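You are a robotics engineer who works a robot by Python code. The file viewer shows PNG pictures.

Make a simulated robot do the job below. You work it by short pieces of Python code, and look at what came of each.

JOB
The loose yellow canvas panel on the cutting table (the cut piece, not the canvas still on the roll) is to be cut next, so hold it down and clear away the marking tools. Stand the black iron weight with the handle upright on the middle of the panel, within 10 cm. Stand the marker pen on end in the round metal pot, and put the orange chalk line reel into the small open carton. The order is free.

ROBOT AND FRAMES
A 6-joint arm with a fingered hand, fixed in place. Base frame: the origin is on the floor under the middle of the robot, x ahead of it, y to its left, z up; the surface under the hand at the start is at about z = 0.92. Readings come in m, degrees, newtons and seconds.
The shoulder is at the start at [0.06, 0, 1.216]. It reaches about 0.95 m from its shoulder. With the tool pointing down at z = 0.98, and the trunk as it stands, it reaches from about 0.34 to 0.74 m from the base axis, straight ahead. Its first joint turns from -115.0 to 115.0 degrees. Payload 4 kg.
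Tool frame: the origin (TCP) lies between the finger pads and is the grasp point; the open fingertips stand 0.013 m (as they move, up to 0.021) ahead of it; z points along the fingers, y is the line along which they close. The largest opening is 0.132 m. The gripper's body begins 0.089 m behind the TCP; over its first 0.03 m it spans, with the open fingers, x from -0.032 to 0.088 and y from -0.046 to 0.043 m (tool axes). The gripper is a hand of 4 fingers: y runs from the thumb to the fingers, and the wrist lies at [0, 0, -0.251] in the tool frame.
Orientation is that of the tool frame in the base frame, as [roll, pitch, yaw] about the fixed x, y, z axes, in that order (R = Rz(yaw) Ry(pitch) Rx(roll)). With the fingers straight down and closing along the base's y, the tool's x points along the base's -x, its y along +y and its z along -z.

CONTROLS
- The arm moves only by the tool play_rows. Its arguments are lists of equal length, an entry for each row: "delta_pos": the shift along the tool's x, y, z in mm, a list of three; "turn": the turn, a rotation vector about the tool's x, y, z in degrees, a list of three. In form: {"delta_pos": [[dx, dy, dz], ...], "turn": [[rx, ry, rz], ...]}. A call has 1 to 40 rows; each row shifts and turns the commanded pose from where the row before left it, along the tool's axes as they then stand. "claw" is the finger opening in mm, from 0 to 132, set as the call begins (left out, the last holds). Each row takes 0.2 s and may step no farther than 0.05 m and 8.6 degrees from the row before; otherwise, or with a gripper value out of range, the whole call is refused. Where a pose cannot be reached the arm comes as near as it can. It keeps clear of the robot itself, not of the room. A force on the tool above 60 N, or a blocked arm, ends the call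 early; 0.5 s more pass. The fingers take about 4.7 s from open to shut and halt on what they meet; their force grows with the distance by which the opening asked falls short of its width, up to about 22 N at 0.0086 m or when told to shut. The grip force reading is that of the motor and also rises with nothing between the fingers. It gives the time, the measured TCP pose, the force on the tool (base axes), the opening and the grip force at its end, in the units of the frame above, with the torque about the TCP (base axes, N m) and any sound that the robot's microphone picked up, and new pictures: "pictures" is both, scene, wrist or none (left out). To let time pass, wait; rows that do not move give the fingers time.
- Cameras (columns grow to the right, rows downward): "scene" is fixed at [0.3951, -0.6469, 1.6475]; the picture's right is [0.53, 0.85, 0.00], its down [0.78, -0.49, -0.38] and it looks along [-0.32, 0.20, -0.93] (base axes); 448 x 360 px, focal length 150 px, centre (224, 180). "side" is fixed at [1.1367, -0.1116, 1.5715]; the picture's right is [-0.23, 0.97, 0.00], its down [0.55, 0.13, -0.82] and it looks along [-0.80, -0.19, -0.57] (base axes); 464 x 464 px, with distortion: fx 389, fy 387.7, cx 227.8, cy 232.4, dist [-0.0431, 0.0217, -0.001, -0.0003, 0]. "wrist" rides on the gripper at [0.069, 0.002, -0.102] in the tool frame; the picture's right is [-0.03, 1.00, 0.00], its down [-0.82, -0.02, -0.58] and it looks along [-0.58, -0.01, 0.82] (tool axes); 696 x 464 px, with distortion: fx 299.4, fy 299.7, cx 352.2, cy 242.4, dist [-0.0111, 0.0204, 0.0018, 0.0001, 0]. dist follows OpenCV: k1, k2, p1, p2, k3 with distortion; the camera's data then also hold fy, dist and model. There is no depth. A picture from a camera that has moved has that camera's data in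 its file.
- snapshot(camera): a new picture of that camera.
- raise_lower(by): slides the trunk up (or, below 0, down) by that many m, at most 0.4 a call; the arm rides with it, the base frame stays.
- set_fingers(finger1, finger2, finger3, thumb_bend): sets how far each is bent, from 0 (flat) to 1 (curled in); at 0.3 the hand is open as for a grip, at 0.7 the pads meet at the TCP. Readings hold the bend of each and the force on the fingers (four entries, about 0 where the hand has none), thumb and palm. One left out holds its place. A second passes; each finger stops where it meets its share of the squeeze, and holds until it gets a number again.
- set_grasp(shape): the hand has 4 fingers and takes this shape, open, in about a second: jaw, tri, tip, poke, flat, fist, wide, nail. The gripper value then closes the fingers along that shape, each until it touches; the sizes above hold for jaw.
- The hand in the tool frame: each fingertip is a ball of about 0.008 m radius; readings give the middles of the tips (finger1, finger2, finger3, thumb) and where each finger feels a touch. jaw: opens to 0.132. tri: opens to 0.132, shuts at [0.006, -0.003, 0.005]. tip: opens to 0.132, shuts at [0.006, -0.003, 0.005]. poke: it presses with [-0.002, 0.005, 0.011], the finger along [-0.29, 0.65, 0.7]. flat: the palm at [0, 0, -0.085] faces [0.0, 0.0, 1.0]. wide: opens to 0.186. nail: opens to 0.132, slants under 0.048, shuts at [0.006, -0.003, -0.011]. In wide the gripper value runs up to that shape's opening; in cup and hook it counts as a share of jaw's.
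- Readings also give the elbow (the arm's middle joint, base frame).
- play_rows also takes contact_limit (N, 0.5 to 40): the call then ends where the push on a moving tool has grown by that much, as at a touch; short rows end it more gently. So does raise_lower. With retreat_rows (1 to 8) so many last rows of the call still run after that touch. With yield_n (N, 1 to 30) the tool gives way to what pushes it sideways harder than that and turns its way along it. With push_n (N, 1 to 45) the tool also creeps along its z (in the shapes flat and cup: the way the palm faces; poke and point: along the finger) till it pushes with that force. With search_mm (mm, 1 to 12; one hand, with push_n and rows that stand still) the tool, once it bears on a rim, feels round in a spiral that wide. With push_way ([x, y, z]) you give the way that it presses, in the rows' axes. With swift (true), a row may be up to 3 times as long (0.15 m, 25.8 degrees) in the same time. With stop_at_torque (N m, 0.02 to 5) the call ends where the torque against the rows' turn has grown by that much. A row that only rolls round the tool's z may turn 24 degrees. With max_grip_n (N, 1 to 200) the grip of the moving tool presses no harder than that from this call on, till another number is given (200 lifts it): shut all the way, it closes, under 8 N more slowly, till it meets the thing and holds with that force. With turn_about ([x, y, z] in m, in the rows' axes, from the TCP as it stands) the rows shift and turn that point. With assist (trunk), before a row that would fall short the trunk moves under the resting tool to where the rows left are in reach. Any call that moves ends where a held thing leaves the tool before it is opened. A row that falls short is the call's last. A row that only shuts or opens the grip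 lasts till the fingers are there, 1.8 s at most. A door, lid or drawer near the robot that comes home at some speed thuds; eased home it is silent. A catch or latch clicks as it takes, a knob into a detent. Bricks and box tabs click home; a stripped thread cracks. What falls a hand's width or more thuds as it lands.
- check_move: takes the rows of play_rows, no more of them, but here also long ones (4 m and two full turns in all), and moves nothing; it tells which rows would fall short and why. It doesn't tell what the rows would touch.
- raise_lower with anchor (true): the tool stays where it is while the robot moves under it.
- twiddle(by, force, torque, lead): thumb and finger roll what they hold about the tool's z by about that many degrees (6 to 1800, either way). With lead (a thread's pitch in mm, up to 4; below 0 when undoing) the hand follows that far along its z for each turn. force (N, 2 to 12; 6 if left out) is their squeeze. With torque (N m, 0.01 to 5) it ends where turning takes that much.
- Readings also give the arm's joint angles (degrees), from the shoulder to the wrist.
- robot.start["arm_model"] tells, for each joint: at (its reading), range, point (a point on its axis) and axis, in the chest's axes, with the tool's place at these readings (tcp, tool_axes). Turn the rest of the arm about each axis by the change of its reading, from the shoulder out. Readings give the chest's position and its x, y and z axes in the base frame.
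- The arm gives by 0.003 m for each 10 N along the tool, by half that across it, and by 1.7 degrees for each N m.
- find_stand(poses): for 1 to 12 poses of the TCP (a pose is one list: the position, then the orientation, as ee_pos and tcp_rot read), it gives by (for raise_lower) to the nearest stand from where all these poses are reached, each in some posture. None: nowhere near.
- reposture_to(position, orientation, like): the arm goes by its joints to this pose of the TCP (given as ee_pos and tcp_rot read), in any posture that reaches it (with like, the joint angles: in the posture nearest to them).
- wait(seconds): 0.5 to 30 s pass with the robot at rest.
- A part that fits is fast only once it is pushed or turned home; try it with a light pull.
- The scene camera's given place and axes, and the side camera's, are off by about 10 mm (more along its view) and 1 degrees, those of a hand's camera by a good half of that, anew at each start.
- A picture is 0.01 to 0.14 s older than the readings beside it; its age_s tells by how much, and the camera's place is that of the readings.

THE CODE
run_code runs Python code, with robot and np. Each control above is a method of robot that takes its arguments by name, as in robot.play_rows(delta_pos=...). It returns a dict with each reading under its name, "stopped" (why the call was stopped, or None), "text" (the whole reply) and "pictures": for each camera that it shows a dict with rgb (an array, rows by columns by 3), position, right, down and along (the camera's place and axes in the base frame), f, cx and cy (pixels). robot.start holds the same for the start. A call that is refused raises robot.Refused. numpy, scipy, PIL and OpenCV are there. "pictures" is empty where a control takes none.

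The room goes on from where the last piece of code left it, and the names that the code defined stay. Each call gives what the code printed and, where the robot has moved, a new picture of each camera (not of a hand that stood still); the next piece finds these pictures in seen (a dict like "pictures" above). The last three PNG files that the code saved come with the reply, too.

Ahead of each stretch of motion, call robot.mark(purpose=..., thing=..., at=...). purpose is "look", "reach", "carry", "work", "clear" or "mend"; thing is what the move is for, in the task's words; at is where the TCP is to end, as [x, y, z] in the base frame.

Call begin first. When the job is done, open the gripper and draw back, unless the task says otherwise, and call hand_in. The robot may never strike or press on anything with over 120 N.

Request:
begin()

```text
The code runs in /workdir/runs/start0.
clock: 0.0
ee_pos: [-0.0611, -0.4046, 1.2745]
tcp_rot: [180.0, 0.0, 179.9]
ft_force: [-0.9, 0.1, 0.8]
moment: [-0.04, -0.02, 0.01]
width: 0.1322
gripper_force: 0.1
shape: jaw
bend: [0.3, 0.3, 0.3, 0.3]
finger forces: [0.0, 0.1, 0.1, 0.0, 0.0, 0.0]
fingertips: [[0.0179, 0.0743, 0.0053], [-0.0182, 0.0741, 0.0051], [-0.0177, -0.0738, 0.0054], [0.0178, -0.0744, 0.0048]]
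joint angles: [106.7, 13.3, 0.0, 95.4, 0.0, 71.4, 163.3]
elbow: [0.0223, -0.1206, 1.5881]
trunk travel left (down, up): [-0.923, 0.067]
chest position: [-0.0009, 0.0001, 1.2158]
chest axes: [[1.0, 0.0, 0.0], [0.0, 1.0, 0.0], [0.0, 0.0, 1.0]]
at 0 s; pictures: scene, wrist, side
```

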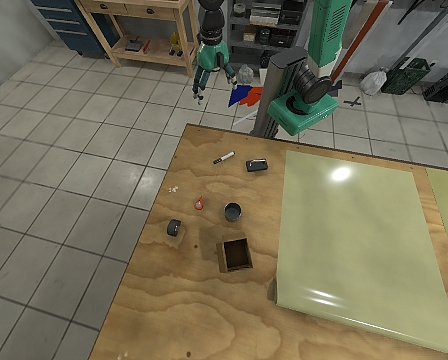

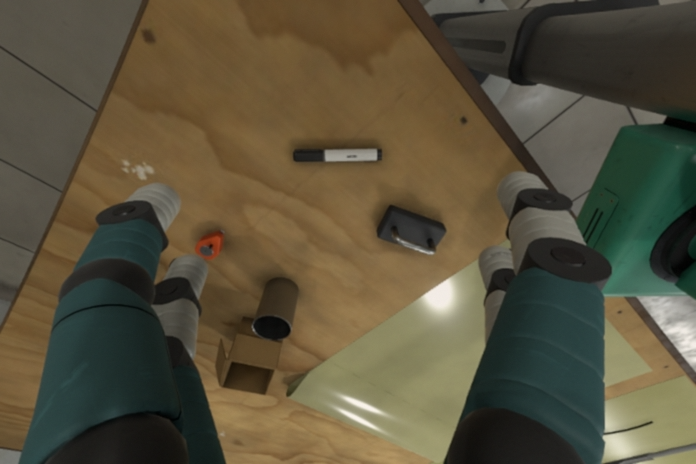

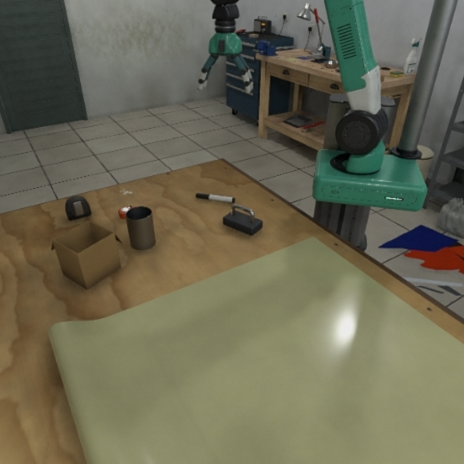

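```python
import cv2, json
from PIL import Image
S=robot.start
print([k for k in S])
for c,p in S['pictures'].items():
    print(c,{k:(v if k!='rgb' else v.shape) for k,v in p.items()})
print(S['arm_model'])
def save(img,name,box=None,s=3):
    if box: img=img[box[1]:box[3],box[0]:box[2]]
    Image.fromarray(cv2.resize(np.ascontiguousarray(img),None,fx=s,fy=s,interpolation=cv2.INTER_CUBIC)).save(name)
P0=S['pictures']
save(P0['scene']['rgb'],'a.png',s=3)
save(P0['side']['rgb'],'b.png',s=3)
save(P0['wrist']['rgb'],'c.png',s=2)
```

```text
['stopped', 'text', 'clock', 'ee_pos', 'tcp_rot', 'ft_force', 'moment', 'width', 'gripper_force', 'shape', 'bend', 'finger forces', 'fingertips', 'joint angles', 'elbow', 'trunk travel left (down, up)', 'chest position', 'chest axes', 'pictures', 'arm_model']
scene {'position': array([ 0.3951, -0.6469,  1.6475]), 'right': array([0.5311, 0.8473, 0.    ]), 'down': array([ 0.7845, -0.4917, -0.3778]), 'along': array([-0.3201,  0.2006, -0.9259]), 'f': 150.1, 'cx': 224.0, 'cy': 180.0, 'age_s': 0.018, 'rgb': (360, 448, 3)}
wrist {'position': array([-0.1304, -0.4015,  1.3758]), 'right': array([ 0.0246,  0.9997, -0.0012]), 'down': array([ 0.8158, -0.0194,  0.5779]), 'along': array([ 0.5777, -0.0152, -0.8161]), 'f': 299.4, 'cx': 352.2, 'cy': 242.4, 'fy': 299.7, 'dist': array([-0.0111,  0.0204,  0.0018,  0.0001,  0.    ]), 'model': 'radial', 'age_s': 0.033, 'rgb': (464, 696, 3)}
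side {'position': array([ 1.1367, -0.1116,  1.5715]), 'right': array([-0.2295,  0.9733,  0.    ]), 'down': array([ 0.5515,  0.1301, -0.824 ]), 'along': array([-0.802 , -0.1891, -0.5666]), 'f': 389.0, 'cx': 227.8, 'cy': 232.4, 'fy': 387.7, 'dist': array([-0.0431,  0.0217, -0.001 , -0.0003,  0.    ]), 'model': 'radial', 'age_s': 0.027, 'rgb': (464, 464, 3)}
{'at': [106.68, 13.27, 0.0, 95.38, 0.0, 71.35, 163.32], 'range': [[-112.0, 112.0], [-18.0, 155.0], [0.0, 0.0], [2.0, 147.0], [-164.0, 164.0], [-115.0, 115.0], [-172.0, 172.0]], 'point': [[0.06, 0.0, -0.1], [0.06, 0.0, 0.0], [0.0523, -0.0257, 0.1138], [0.0239, -0.1205, 0.3709], [-0.0056, -0.219, 0.3755], [-0.0611, -0.4043, 0.3103], [-0.0611, -0.4043, 0.2403]], 'axis': [[0.0, 0.0, -1.0], [0.9579, -0.287, 0.0], [0.0, 0.0, 0.0], [0.9579, -0.287, 0.0], [-0.2719, -0.9077, -0.3197], [0.9579, -0.287, -0.0001], [-0.0001, -0.0001, -1.0]], 'slides': [False, False, False, False, False, False, False], 'tcp': [-0.0612, -0.4043, 0.0589], 'tool_axes': [[-1.0, -0.0001, 0.0001], [-0.0001, 1.0, -0.0001], [-0.0001, -0.0001, -1.0]]}
at 0 s; pictures: a.png, b.png, c.png
```

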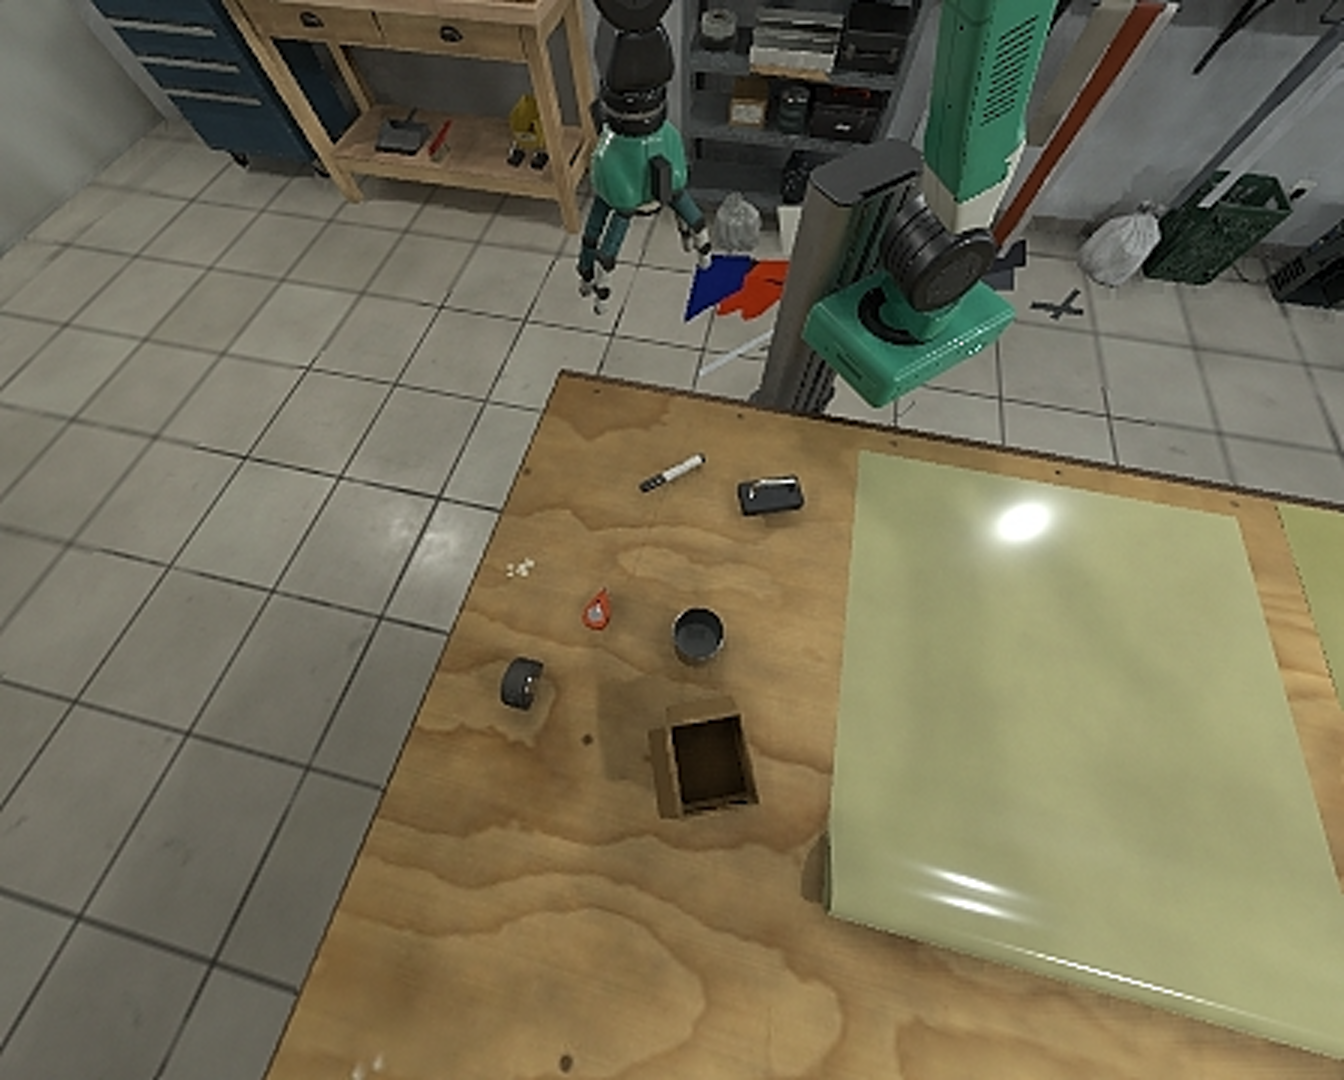

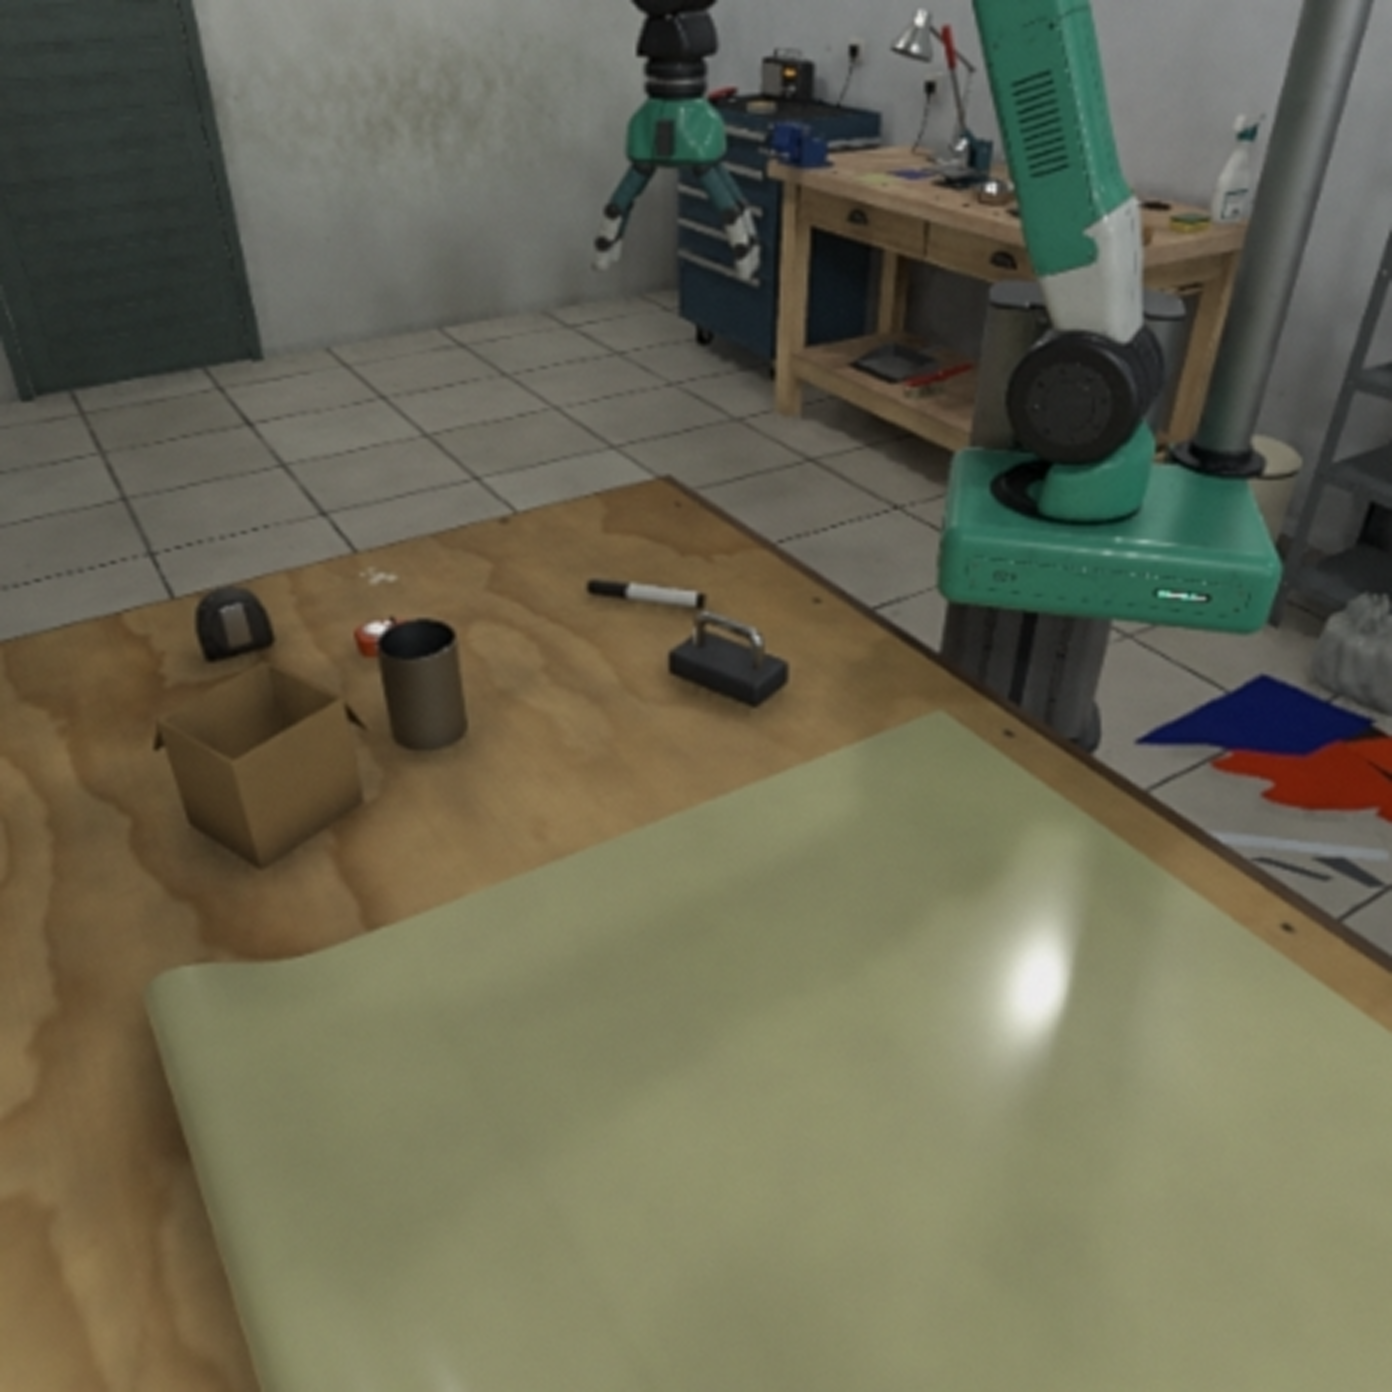

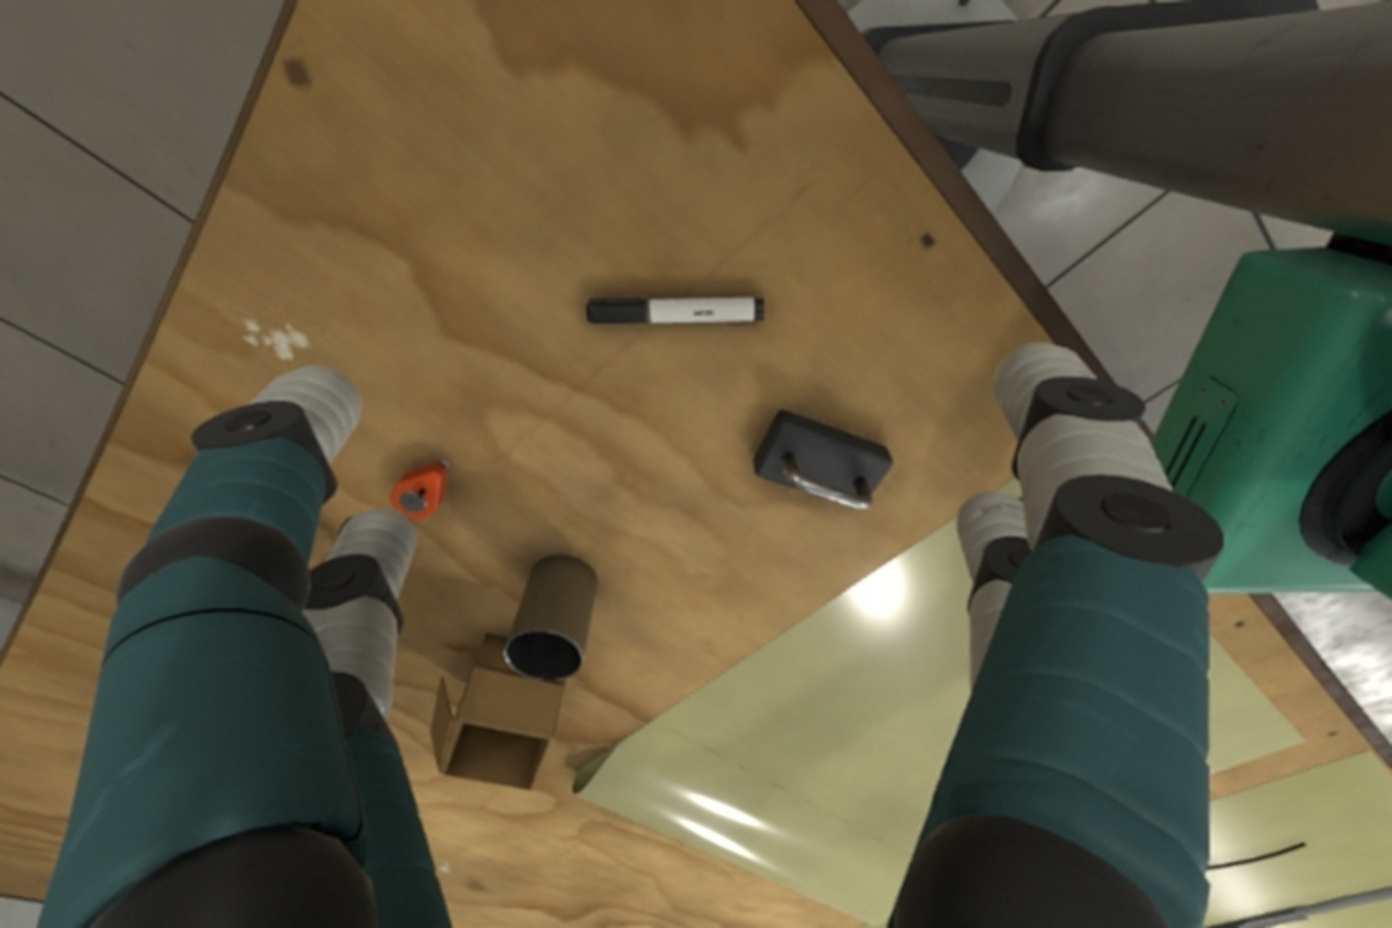

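```python
from scipy.spatial.transform import Rotation as Rot, Slerp
from scipy.optimize import least_squares
def KD(p):
    K=np.array([[p['f'],0,p['cx']],[0,p.get('fy',p['f']),p['cy']],[0,0,1.]])
    return K,np.array(p.get('dist',np.zeros(5)),float)
def CR(p): return np.array([p['right'],p['down'],p['along']]).T
def ray(p,uv):
    K,D=KD(p); n=cv2.undistortPoints(np.array([[uv]],float),K,D)[0,0]
    d=CR(p)@np.array([n[0],n[1],1]); return np.array(p['position']),d/np.linalg.norm(d)
def onz(p,uv,z):
    o,d=ray(p,uv); return o+d*(z-o[2])/d[2]
def proj(p,X):
    K,D=KD(p); X=np.atleast_2d(X).astype(float); c=(X-p['position'])@CR(p)
    return cv2.projectPoints(c,np.zeros(3),np.zeros(3),K,D)[0][:,0]
def tri(obs):
    A=np.zeros((3,3));b=np.zeros(3);rs=[]
    for p,uv in obs:
        o,d=ray(p,uv);M=np.eye(3)-np.outer(d,d);A+=M;b+=M@o;rs.append((o,M))
    X=np.linalg.solve(A,b);return X,[round(np.linalg.norm(M@(X-o)),4) for o,M in rs]
np.set_printoptions(precision=4,suppress=True)
def grid(img,name,box,s=8,step=10,pts=None,gam=1.0):
    im=img[box[1]:box[3],box[0]:box[2]]
    if gam!=1: im=(255*(im/255.)**gam).astype(np.uint8)
    im=cv2.resize(np.ascontiguousarray(im),None,fx=s,fy=s,interpolation=cv2.INTER_CUBIC)
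    for x in range(-(-box[0]//step)*step,box[2],step):
        X=int((x-box[0]+.5)*s);cv2.line(im,(X,0),(X,8),(255,255,0),1);cv2.putText(im,str(x),(X-12,20),0,.4,(255,255,0),1)
        for y in range(-(-box[1]//step)*step,box[3],step):
            Y=int((y-box[1]+.5)*s);cv2.circle(im,(X,Y),1,(0,255,255),-1)
    for y in range(-(-box[1]//step)*step,box[3],step):
        Y=int((y-box[1]+.5)*s);cv2.line(im,(0,Y),(8,Y),(255,255,0),1);cv2.putText(im,str(y),(10,Y+4),0,.4,(255,255,0),1)
    if pts is not None:
        for u,v in pts: cv2.circle(im,(int((u-box[0]+.5)*s),int((v-box[1]+.5)*s)),2,(255,0,255),-1)
    Image.fromarray(im).save(name)
# average several snapshots to cut grain
def avg(cam,n=6):
    ps=[robot.snapshot(camera=cam)['pictures'][cam] for i in range(n)]
    p=dict(ps[-1]);p['rgb']=np.mean([q['rgb'] for q in ps],0).astype(np.uint8);return p
A={c:avg(c,4) for c in ['scene','side','wrist']}
grid(A['scene']['rgb'],'a.png',(155,115,305,285),7)
grid(A['side']['rgb'],'b.png',(40,150,330,300),5)
grid(A['wrist']['rgb'],'c.png',(180,130,470,410),4,20)
```

```text
at 0 s; pictures: a.png, b.png, c.png
```

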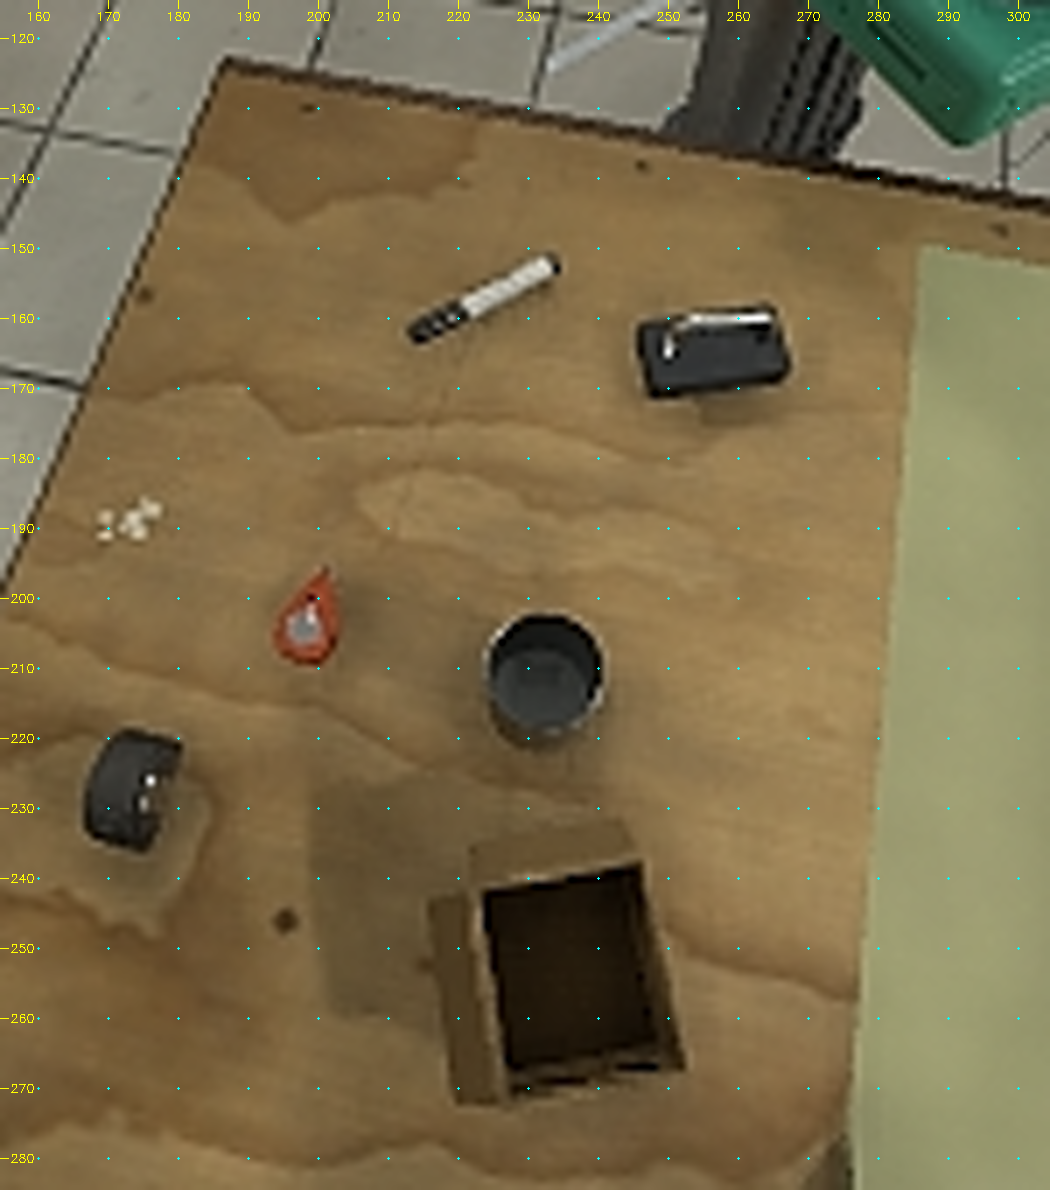

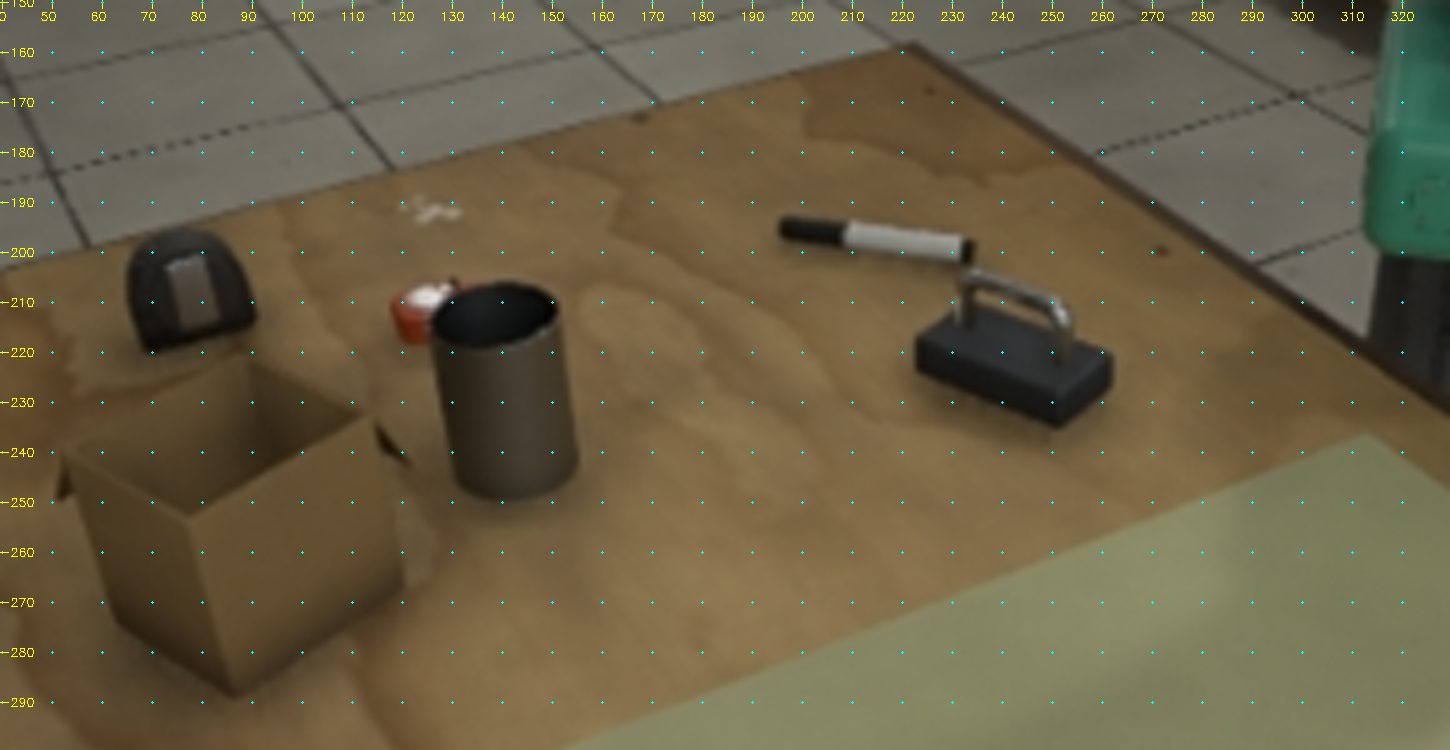

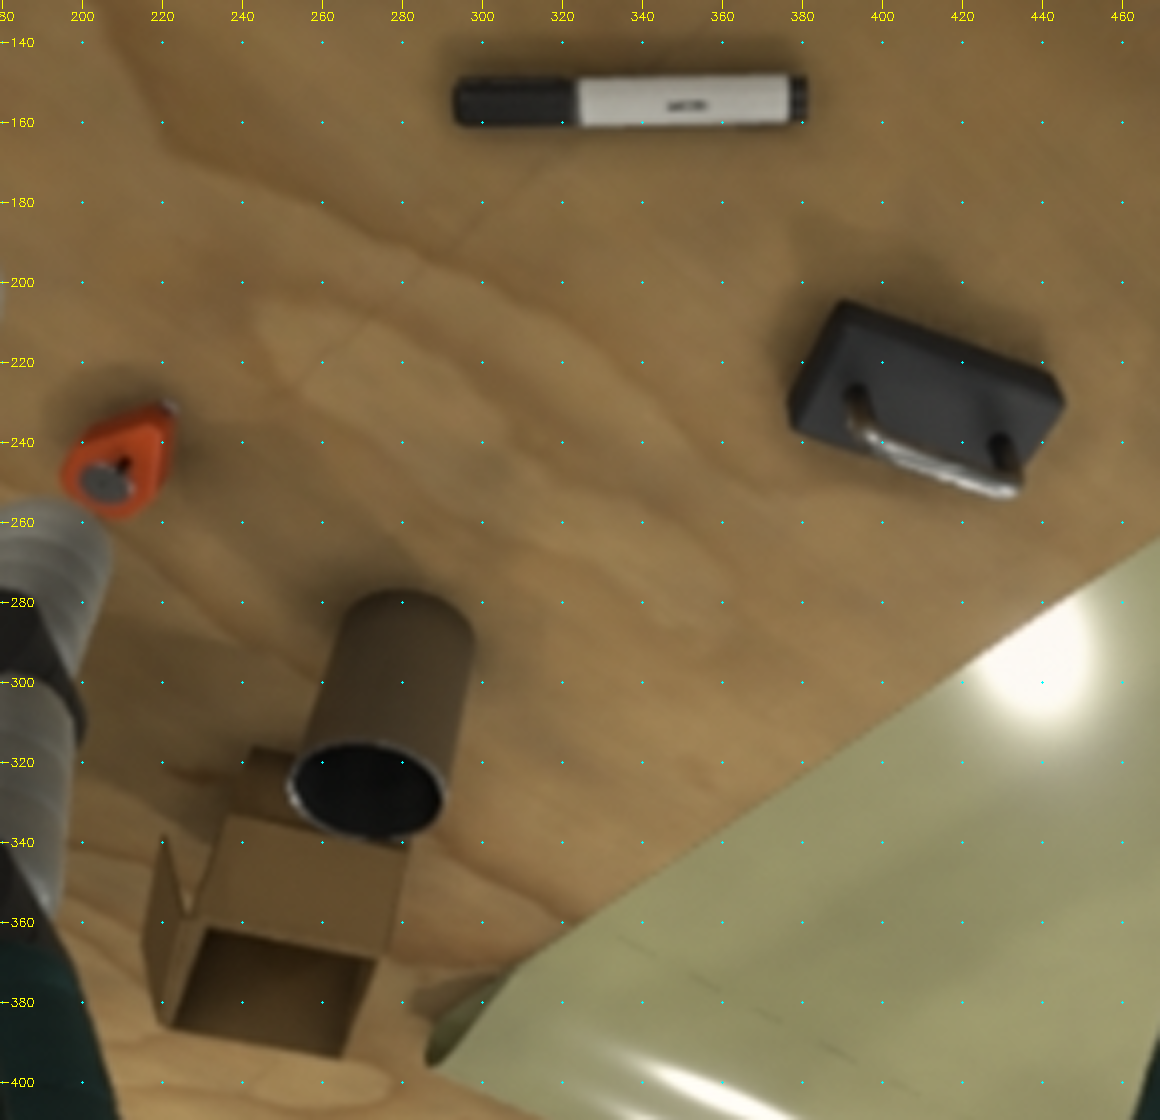

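```python
sc,sd,wr=A['scene'],A['side'],A['wrist']
F={
'knot1':dict(scene=(175.2,156.6),side=(167.6,173.2),wrist=(148.3,35.8)),
'screw2':dict(scene=(246.2,138.2),side=(271.8,199.6),wrist=(463.5,120)),
'screw1':dict(scene=(198.5,130),side=(225.6,167.6)),
'paint':dict(scene=(176,187.3),side=(130,192),wrist=(148.5,168.5)),
'pancorner':dict(scene=(285.7,149.6),side=(313,236)),
'pancorner2':dict(scene=(412,172.3),wrist=(652,369.5)),
'screw3':dict(scene=(297.5,147.3),side=(336,244.3)),
'screw4':dict(scene=(352.3,157),side=(429,308.8),wrist=(619.5,311.8)),
'screw5':dict(scene=(411.3,167.8),wrist=(665.5,366.5)),
'pencap':dict(scene=(213,162.5),side=(195.6,195.2),wrist=(292.8,155.2)),
'penend':dict(scene=(234.3,152),side=(234,199.7),wrist=(381.3,154)),
'penmid':dict(scene=(221,158.7),side=(208.3,196.6),wrist=(324,155)),
'pottop':dict(scene=(232.4,211),side=(138.6,212.5),wrist=(271,327.3)),
'reelhub':dict(scene=(197.8,204),side=(124.8,209),wrist=(205.7,250)),
'box_a':dict(scene=(222.7,241.5),side=(89.5,221.5),wrist=(230,360.5)),
'box_b':dict(scene=(246.2,237.5),side=(113.5,232.5),wrist=(275,368.7)),
'box_c':dict(scene=(252.3,267.3),side=(77.5,252.7),wrist=(265,394.3)),
'box_d':dict(scene=(226.8,271.7),side=(53,239.5),wrist=(222,386.5)),
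'h1':dict(scene=(250.7,160.7),side=(233.5,204.3),wrist=(396,238.5)),
'h2':dict(scene=(264.5,159.7),side=(252.5,211.5),wrist=(433,252)),
}
for k,v in F.items():
    print(k,*tri([(A[c],uv) for c,uv in v.items()]), [onz(A[c],uv,.92)[:2] for c,uv in v.items()])
```

```text
knot1 [-0.1275 -0.6493  0.9179] [np.float64(0.0057), np.float64(0.0031), np.float64(0.0082)] [array([-0.121 , -0.6454]), array([-0.1212, -0.6437]), array([-0.1304, -0.6569])]
screw2 [-0.0187 -0.2343  0.9124] [np.float64(0.0026), np.float64(0.0045), np.float64(0.0061)] [array([-0.0127, -0.2366]), array([-0.0102, -0.2295]), array([-0.0213, -0.2434])]
screw1 [-0.2208 -0.443   0.9172] [np.float64(0.0031), np.float64(0.0031)] [array([-0.2156, -0.4464]), array([-0.2201, -0.4403])]
paint [ 0.0426 -0.7243  0.9173] [np.float64(0.0052), np.float64(0.0021), np.float64(0.007)] [array([ 0.047 , -0.7195]), array([ 0.0498, -0.719 ]), array([ 0.0402, -0.7303])]
pancorner [ 0.1684 -0.0836  0.913 ] [np.float64(0.0022), np.float64(0.0022)] [array([ 0.1718, -0.0915]), array([ 0.1756, -0.0824])]
pancorner2 [0.6434 0.3945 0.906 ] [np.float64(0.0066), np.float64(0.0066)] [array([0.6398, 0.386 ]), array([0.6127, 0.3584])]
screw3 [ 0.1933 -0.016   0.9126] [np.float64(0.0011), np.float64(0.0011)] [array([ 0.1959, -0.0237]), array([ 0.2024, -0.0163])]
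screw4 [0.4069 0.1974 0.911 ] [np.float64(0.0028), np.float64(0.0039), np.float64(0.0066)] [array([0.4065, 0.1914]), array([0.4132, 0.1972]), array([0.3926, 0.1757])]
screw5 [0.6248 0.4155 0.9076] [np.float64(0.0059), np.float64(0.0059)] [array([0.6217, 0.4078]), array([0.5982, 0.3826])]
pencap [ 0.0241 -0.4901  0.9237] [np.float64(0.0042), np.float64(0.0031), np.float64(0.007)] [array([ 0.0235, -0.4853]), array([ 0.0196, -0.4887]), array([ 0.0246, -0.4979])]
penend [ 0.0276 -0.3544  0.9227] [np.float64(0.0054), np.float64(0.0028), np.float64(0.0071)] [array([ 0.0294, -0.3488]), array([ 0.0198, -0.3535]), array([ 0.0261, -0.3609])]
penmid [ 0.0264 -0.4425  0.9244] [np.float64(0.0061), np.float64(0.0011), np.float64(0.007)] [array([ 0.0264, -0.4355]), array([ 0.0191, -0.4435]), array([ 0.0255, -0.4496])]
pottop [ 0.3127 -0.5578  1.0162] [np.float64(0.0035), np.float64(0.0017), np.float64(0.0047)] [array([ 0.3021, -0.5408]), array([ 0.1704, -0.6328]), array([ 0.4301, -0.6055])]
reelhub [ 0.1881 -0.6698  0.9406] [np.float64(0.0044), np.float64(0.002), np.float64(0.0057)] [array([ 0.1831, -0.666 ]), array([ 0.1604, -0.6857]), array([ 0.203 , -0.6892])]
box_a [ 0.3951 -0.6544  1.0264] [np.float64(0.0033), np.float64(0.0025), np.float64(0.0025)] [array([ 0.3929, -0.6524]), array([ 0.2549, -0.7595]), array([ 0.5583, -0.7354])]
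box_b [ 0.429  -0.5701  1.026 ] [np.float64(0.0031), np.float64(0.0008), np.float64(0.0032)] [array([ 0.4352, -0.5534]), array([ 0.293 , -0.6586]), array([ 0.5979, -0.6254])]
box_c [ 0.5245 -0.6102  1.0271] [np.float64(0.0038), np.float64(0.0026), np.float64(0.0018)] [array([ 0.5452, -0.5997]), array([ 0.4067, -0.7101]), array([ 0.7261, -0.6768])]
box_d [ 0.489  -0.6966  1.0266] [np.float64(0.0055), np.float64(0.0043), np.float64(0.002)] [array([ 0.5014, -0.6997]), array([ 0.3667, -0.8139]), array([ 0.6811, -0.7902])]
h1 [ 0.1456 -0.332   0.9769] [np.float64(0.0018), np.float64(0.0043), np.float64(0.0059)] [array([ 0.1244, -0.3032]), array([ 0.0502, -0.3484]), array([ 0.1853, -0.3288])]
h2 [ 0.1765 -0.2683  0.9765] [np.float64(0.0022), np.float64(0.0046), np.float64(0.0058)] [array([ 0.1598, -0.2347]), array([ 0.0808, -0.2792]), array([ 0.2182, -0.2564])]
at 0 s; pictures: none, as the robot has not moved
```

```python
def RT(r): return np.array(r['ee_pos']),Rot.from_euler('xyz',r['tcp_rot'],degrees=True).as_matrix()
p,R=RT(S)
tips=np.array(S['fingertips'])@R.T+p
print(proj(sc,tips),proj(sd,tips),proj(wr,tips))
grid(sc['rgb'],'a.png',(180,55,250,115),14,5,proj(sc,tips))
grid(sd['rgb'],'b.png',(185,50,265,105),14,5,proj(sd,tips))
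grid(wr['rgb'],'c.png',(100,150,600,330),3,20,proj(wr,tips))
```

```text
[[228.3944  77.9176]
 [233.6249  83.435 ]
 [198.1864  98.7404]
 [193.2873  92.5656]] [[249.3385  86.2651]
 [247.0302  89.1395]
 [199.6927  86.3275]
 [202.7762  83.3502]] [[539.8333 188.4436]
 [512.7888 261.4845]
 [190.9872 265.6944]
 [158.6338 197.0213]]
at 0 s; pictures: a.png, b.png, c.png
```

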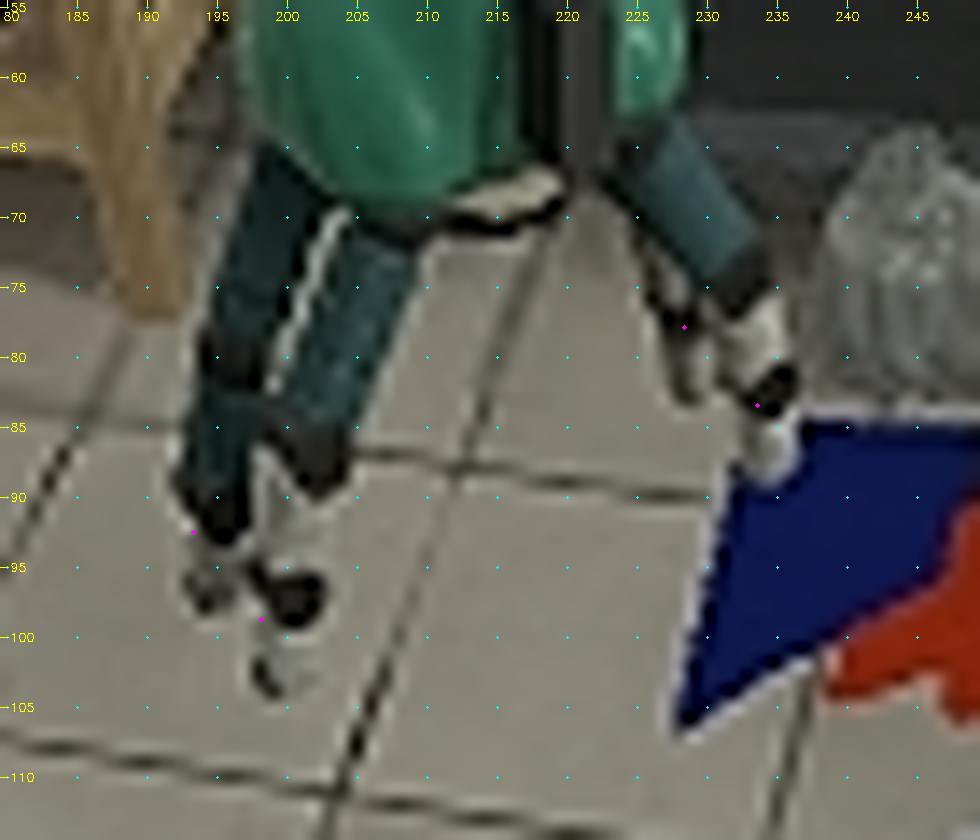

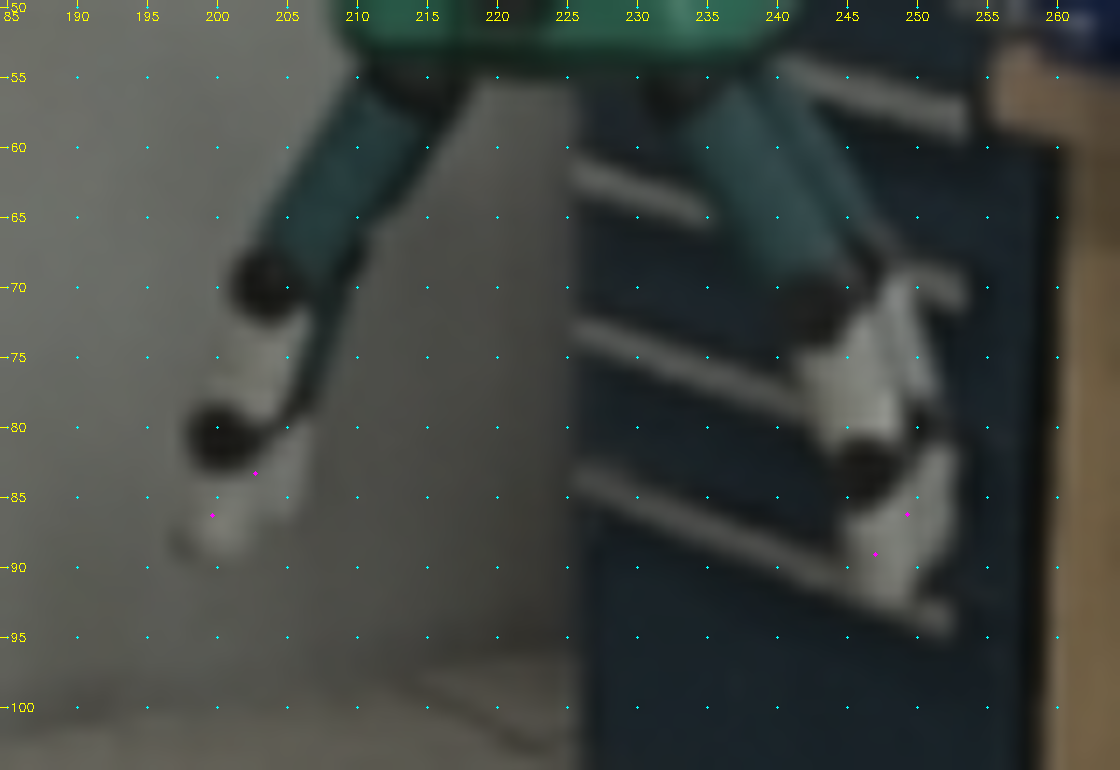

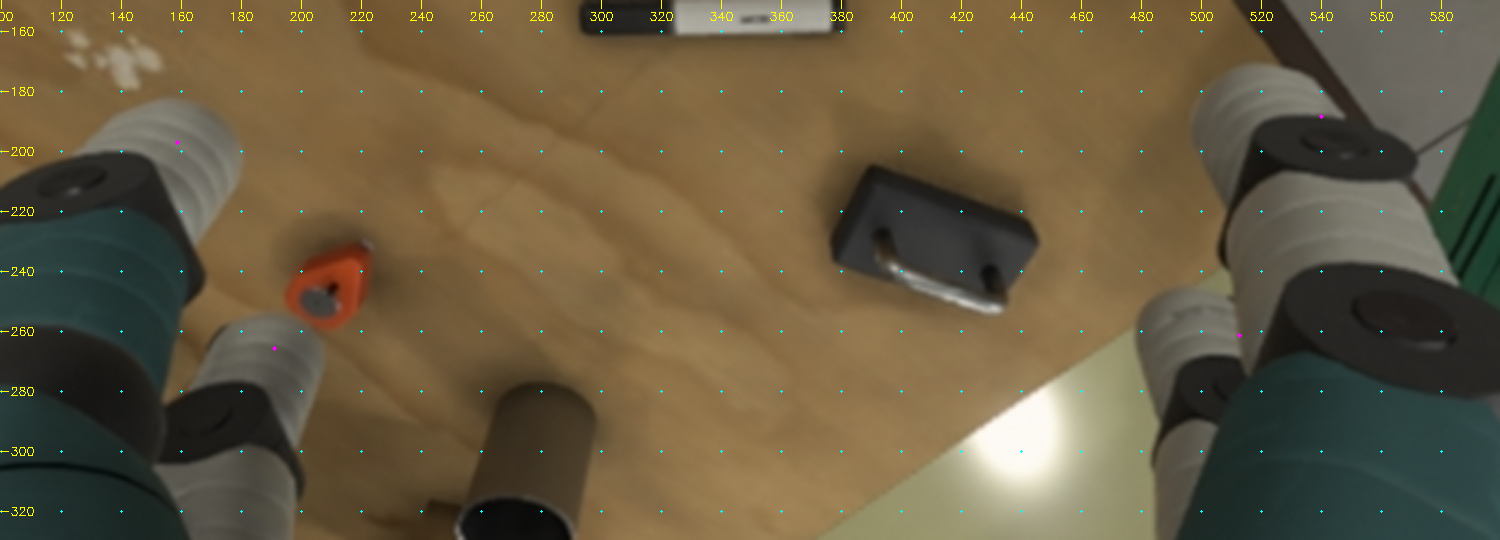

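```python
def corr(p,x):
    q=dict(p);C=CR(p);q['position']=np.array(p['position'])+C@x[:3]
    C2=C@Rot.from_rotvec(x[3:6]).as_matrix();q['right'],q['down'],q['along']=C2.T;return q
cams=['scene','side','wrist']
OBS=[(k,c,A[c],uv,0.6 if c!='wrist' else 0.9) for k,v in F.items() for c,uv in v.items()]
KN=[]
for X,uv in zip(tips,[(228.6,81.5),(233.7,87),(199.2,102.3),(194.4,96.2)]):KN.append((X,'scene',sc,uv,.8))
for X,uv in zip(tips,[(249.8,87.3),(247.5,90.2),(199.8,87.2),(203.2,84.2)]):KN.append((X,'side',sd,uv,1.))
for X,uv in zip(tips,[(521,191),(497,262),(189.5,271),(157,203)]):KN.append((X,'wrist',wr,uv,3))
flat={'knot1','screw1','screw2','screw3','screw4','screw5','paint','pancorner','pancorner2'}
ZP=(.92,.005)
def BA(verbose=True):
    global CX,PT,ZT
    names=sorted({o[0] for o in OBS});ix={n:i for i,n in enumerate(names)}
    X0=[tri([(o[2],o[3]) for o in OBS if o[0]==n])[0] for n in names]
    def f(x):
        r=[];cx={c:x[6*i:6*i+6] for i,c in enumerate(cams)};z=x[18];X=x[19:].reshape(-1,3)
        for c in cams:
            k=.55 if c=='wrist' else 1
            r+=list(cx[c]/(k*np.array([.007,.007,.012,.012,.012,.012])))
        r.append((z-ZP[0])/ZP[1])
        for n in names:
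            if n in flat:r.append((X[ix[n],2]-z)/.001)
        for n,c,p,uv,s in OBS:r+=list((proj(corr(p,cx[c]),X[ix[n]])[0]-uv)/s)
        for P,c,p,uv,s in KN:r+=list((proj(corr(p,cx[c]),P)[0]-uv)/s)
        return np.array(r)
    res=least_squares(f,np.r_[np.zeros(18),.92,np.ravel(X0)],loss='soft_l1',f_scale=1.5)
    x=res.x;CX={c:x[6*i:6*i+6] for i,c in enumerate(cams)};ZT=x[18];PT=dict(zip(names,x[19:].reshape(-1,3)))
    print('rms',np.sqrt(np.mean(res.fun**2)),'z',ZT)
    for c in cams:print(c,CX[c][:3],np.degrees(CX[c][3:]))
    if verbose:
        for n in names:print(n,PT[n])
BA()
def C(p,c):return corr(p,CX[c])
scc,sdc,wrc=C(sc,'scene'),C(sd,'side'),C(wr,'wrist')
def ortho(p,xr,yr,z,res=.001):
    xs=np.arange(xr[1],xr[0],-res);ys=np.arange(yr[1],yr[0],-res)
    G=np.stack(np.meshgrid(xs,ys,indexing='ij')+ (np.full((len(xs),len(ys)),z),),-1) if isinstance(np.meshgrid([1],[1]),tuple) else np.stack(np.meshgrid(xs,ys,indexing='ij')+[np.full((len(xs),len(ys)),z)],-1)
    c=(G-p['position'])@CR(p);K,D=KD(p);a=c[...,0]/c[...,2];b=c[...,1]/c[...,2];r2=a*a+b*b
    k=1+D[0]*r2+D[1]*r2*r2
    u=K[0,0]*(a*k+2*D[2]*a*b+D[3]*(r2+2*a*a))+K[0,2];v=K[1,1]*(b*k+D[2]*(r2+2*b*b)+2*D[3]*a*b)+K[1,2]
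    u[c[...,2]<=0]=-10
    im=cv2.remap(p['rgb'],u.astype(np.float32),v.astype(np.float32),cv2.INTER_CUBIC)
    st=.1 if res>=.001 else .02
    for x in np.arange(np.ceil(xr[0]/st)*st,xr[1],st):
        i=int(round((xr[1]-x)/res));cv2.putText(im,'%.2f'%x,(0,i+4),0,.4,(255,255,0),1)
        for y in np.arange(np.ceil(yr[0]/st)*st,yr[1],st):
            j=int(round((yr[1]-y)/res));cv2.circle(im,(j,i),1,(0,255,255),-1);cv2.putText(im,'%.2f'%y,(j-18,12),0,.4,(255,255,0),1)
    return im
for q,n in [(scc,'a'),(sdc,'b'),(wrc,'c')]: Image.fromarray(ortho(q,(-.3,1.3),(-1.,.7),ZT,.0015)).save(n+'.png')
```

```text
rms 0.3681609690205984 z 0.9191122276685918
scene [ 0.0033 -0.0031 -0.0137] [ 0.0649 -0.637   0.2025]
side [0.0003 0.0002 0.0085] [ 0.2802 -0.1069 -0.0159]
wrist [ 0.0037 -0.0015 -0.0057] [-0.1751  0.196   0.5077]
box_a [ 0.3938 -0.6549  1.0286]
box_b [ 0.4275 -0.57    1.0289]
box_c [ 0.5238 -0.6104  1.0303]
box_d [ 0.4882 -0.6977  1.029 ]
h1 [ 0.1431 -0.3315  0.9815]
h2 [ 0.1732 -0.268   0.9817]
knot1 [-0.1348 -0.6508  0.9192]
paint [ 0.0367 -0.7259  0.919 ]
pancorner [ 0.1657 -0.0868  0.9191]
pancorner2 [0.6379 0.3855 0.919 ]
pencap [ 0.0198 -0.4903  0.9269]
penend [ 0.0227 -0.3545  0.9274]
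penmid [ 0.0213 -0.4428  0.9276]
pottop [ 0.3098 -0.5578  1.0188]
reelhub [ 0.1841 -0.671   0.9422]
screw1 [-0.2334 -0.4466  0.9191]
screw2 [-0.0219 -0.2344  0.9191]
screw3 [ 0.1918 -0.0204  0.919 ]
screw4 [0.4045 0.1931 0.9193]
screw5 [0.6202 0.4085 0.9192]
at 0 s; pictures: a.png, b.png, c.png
```

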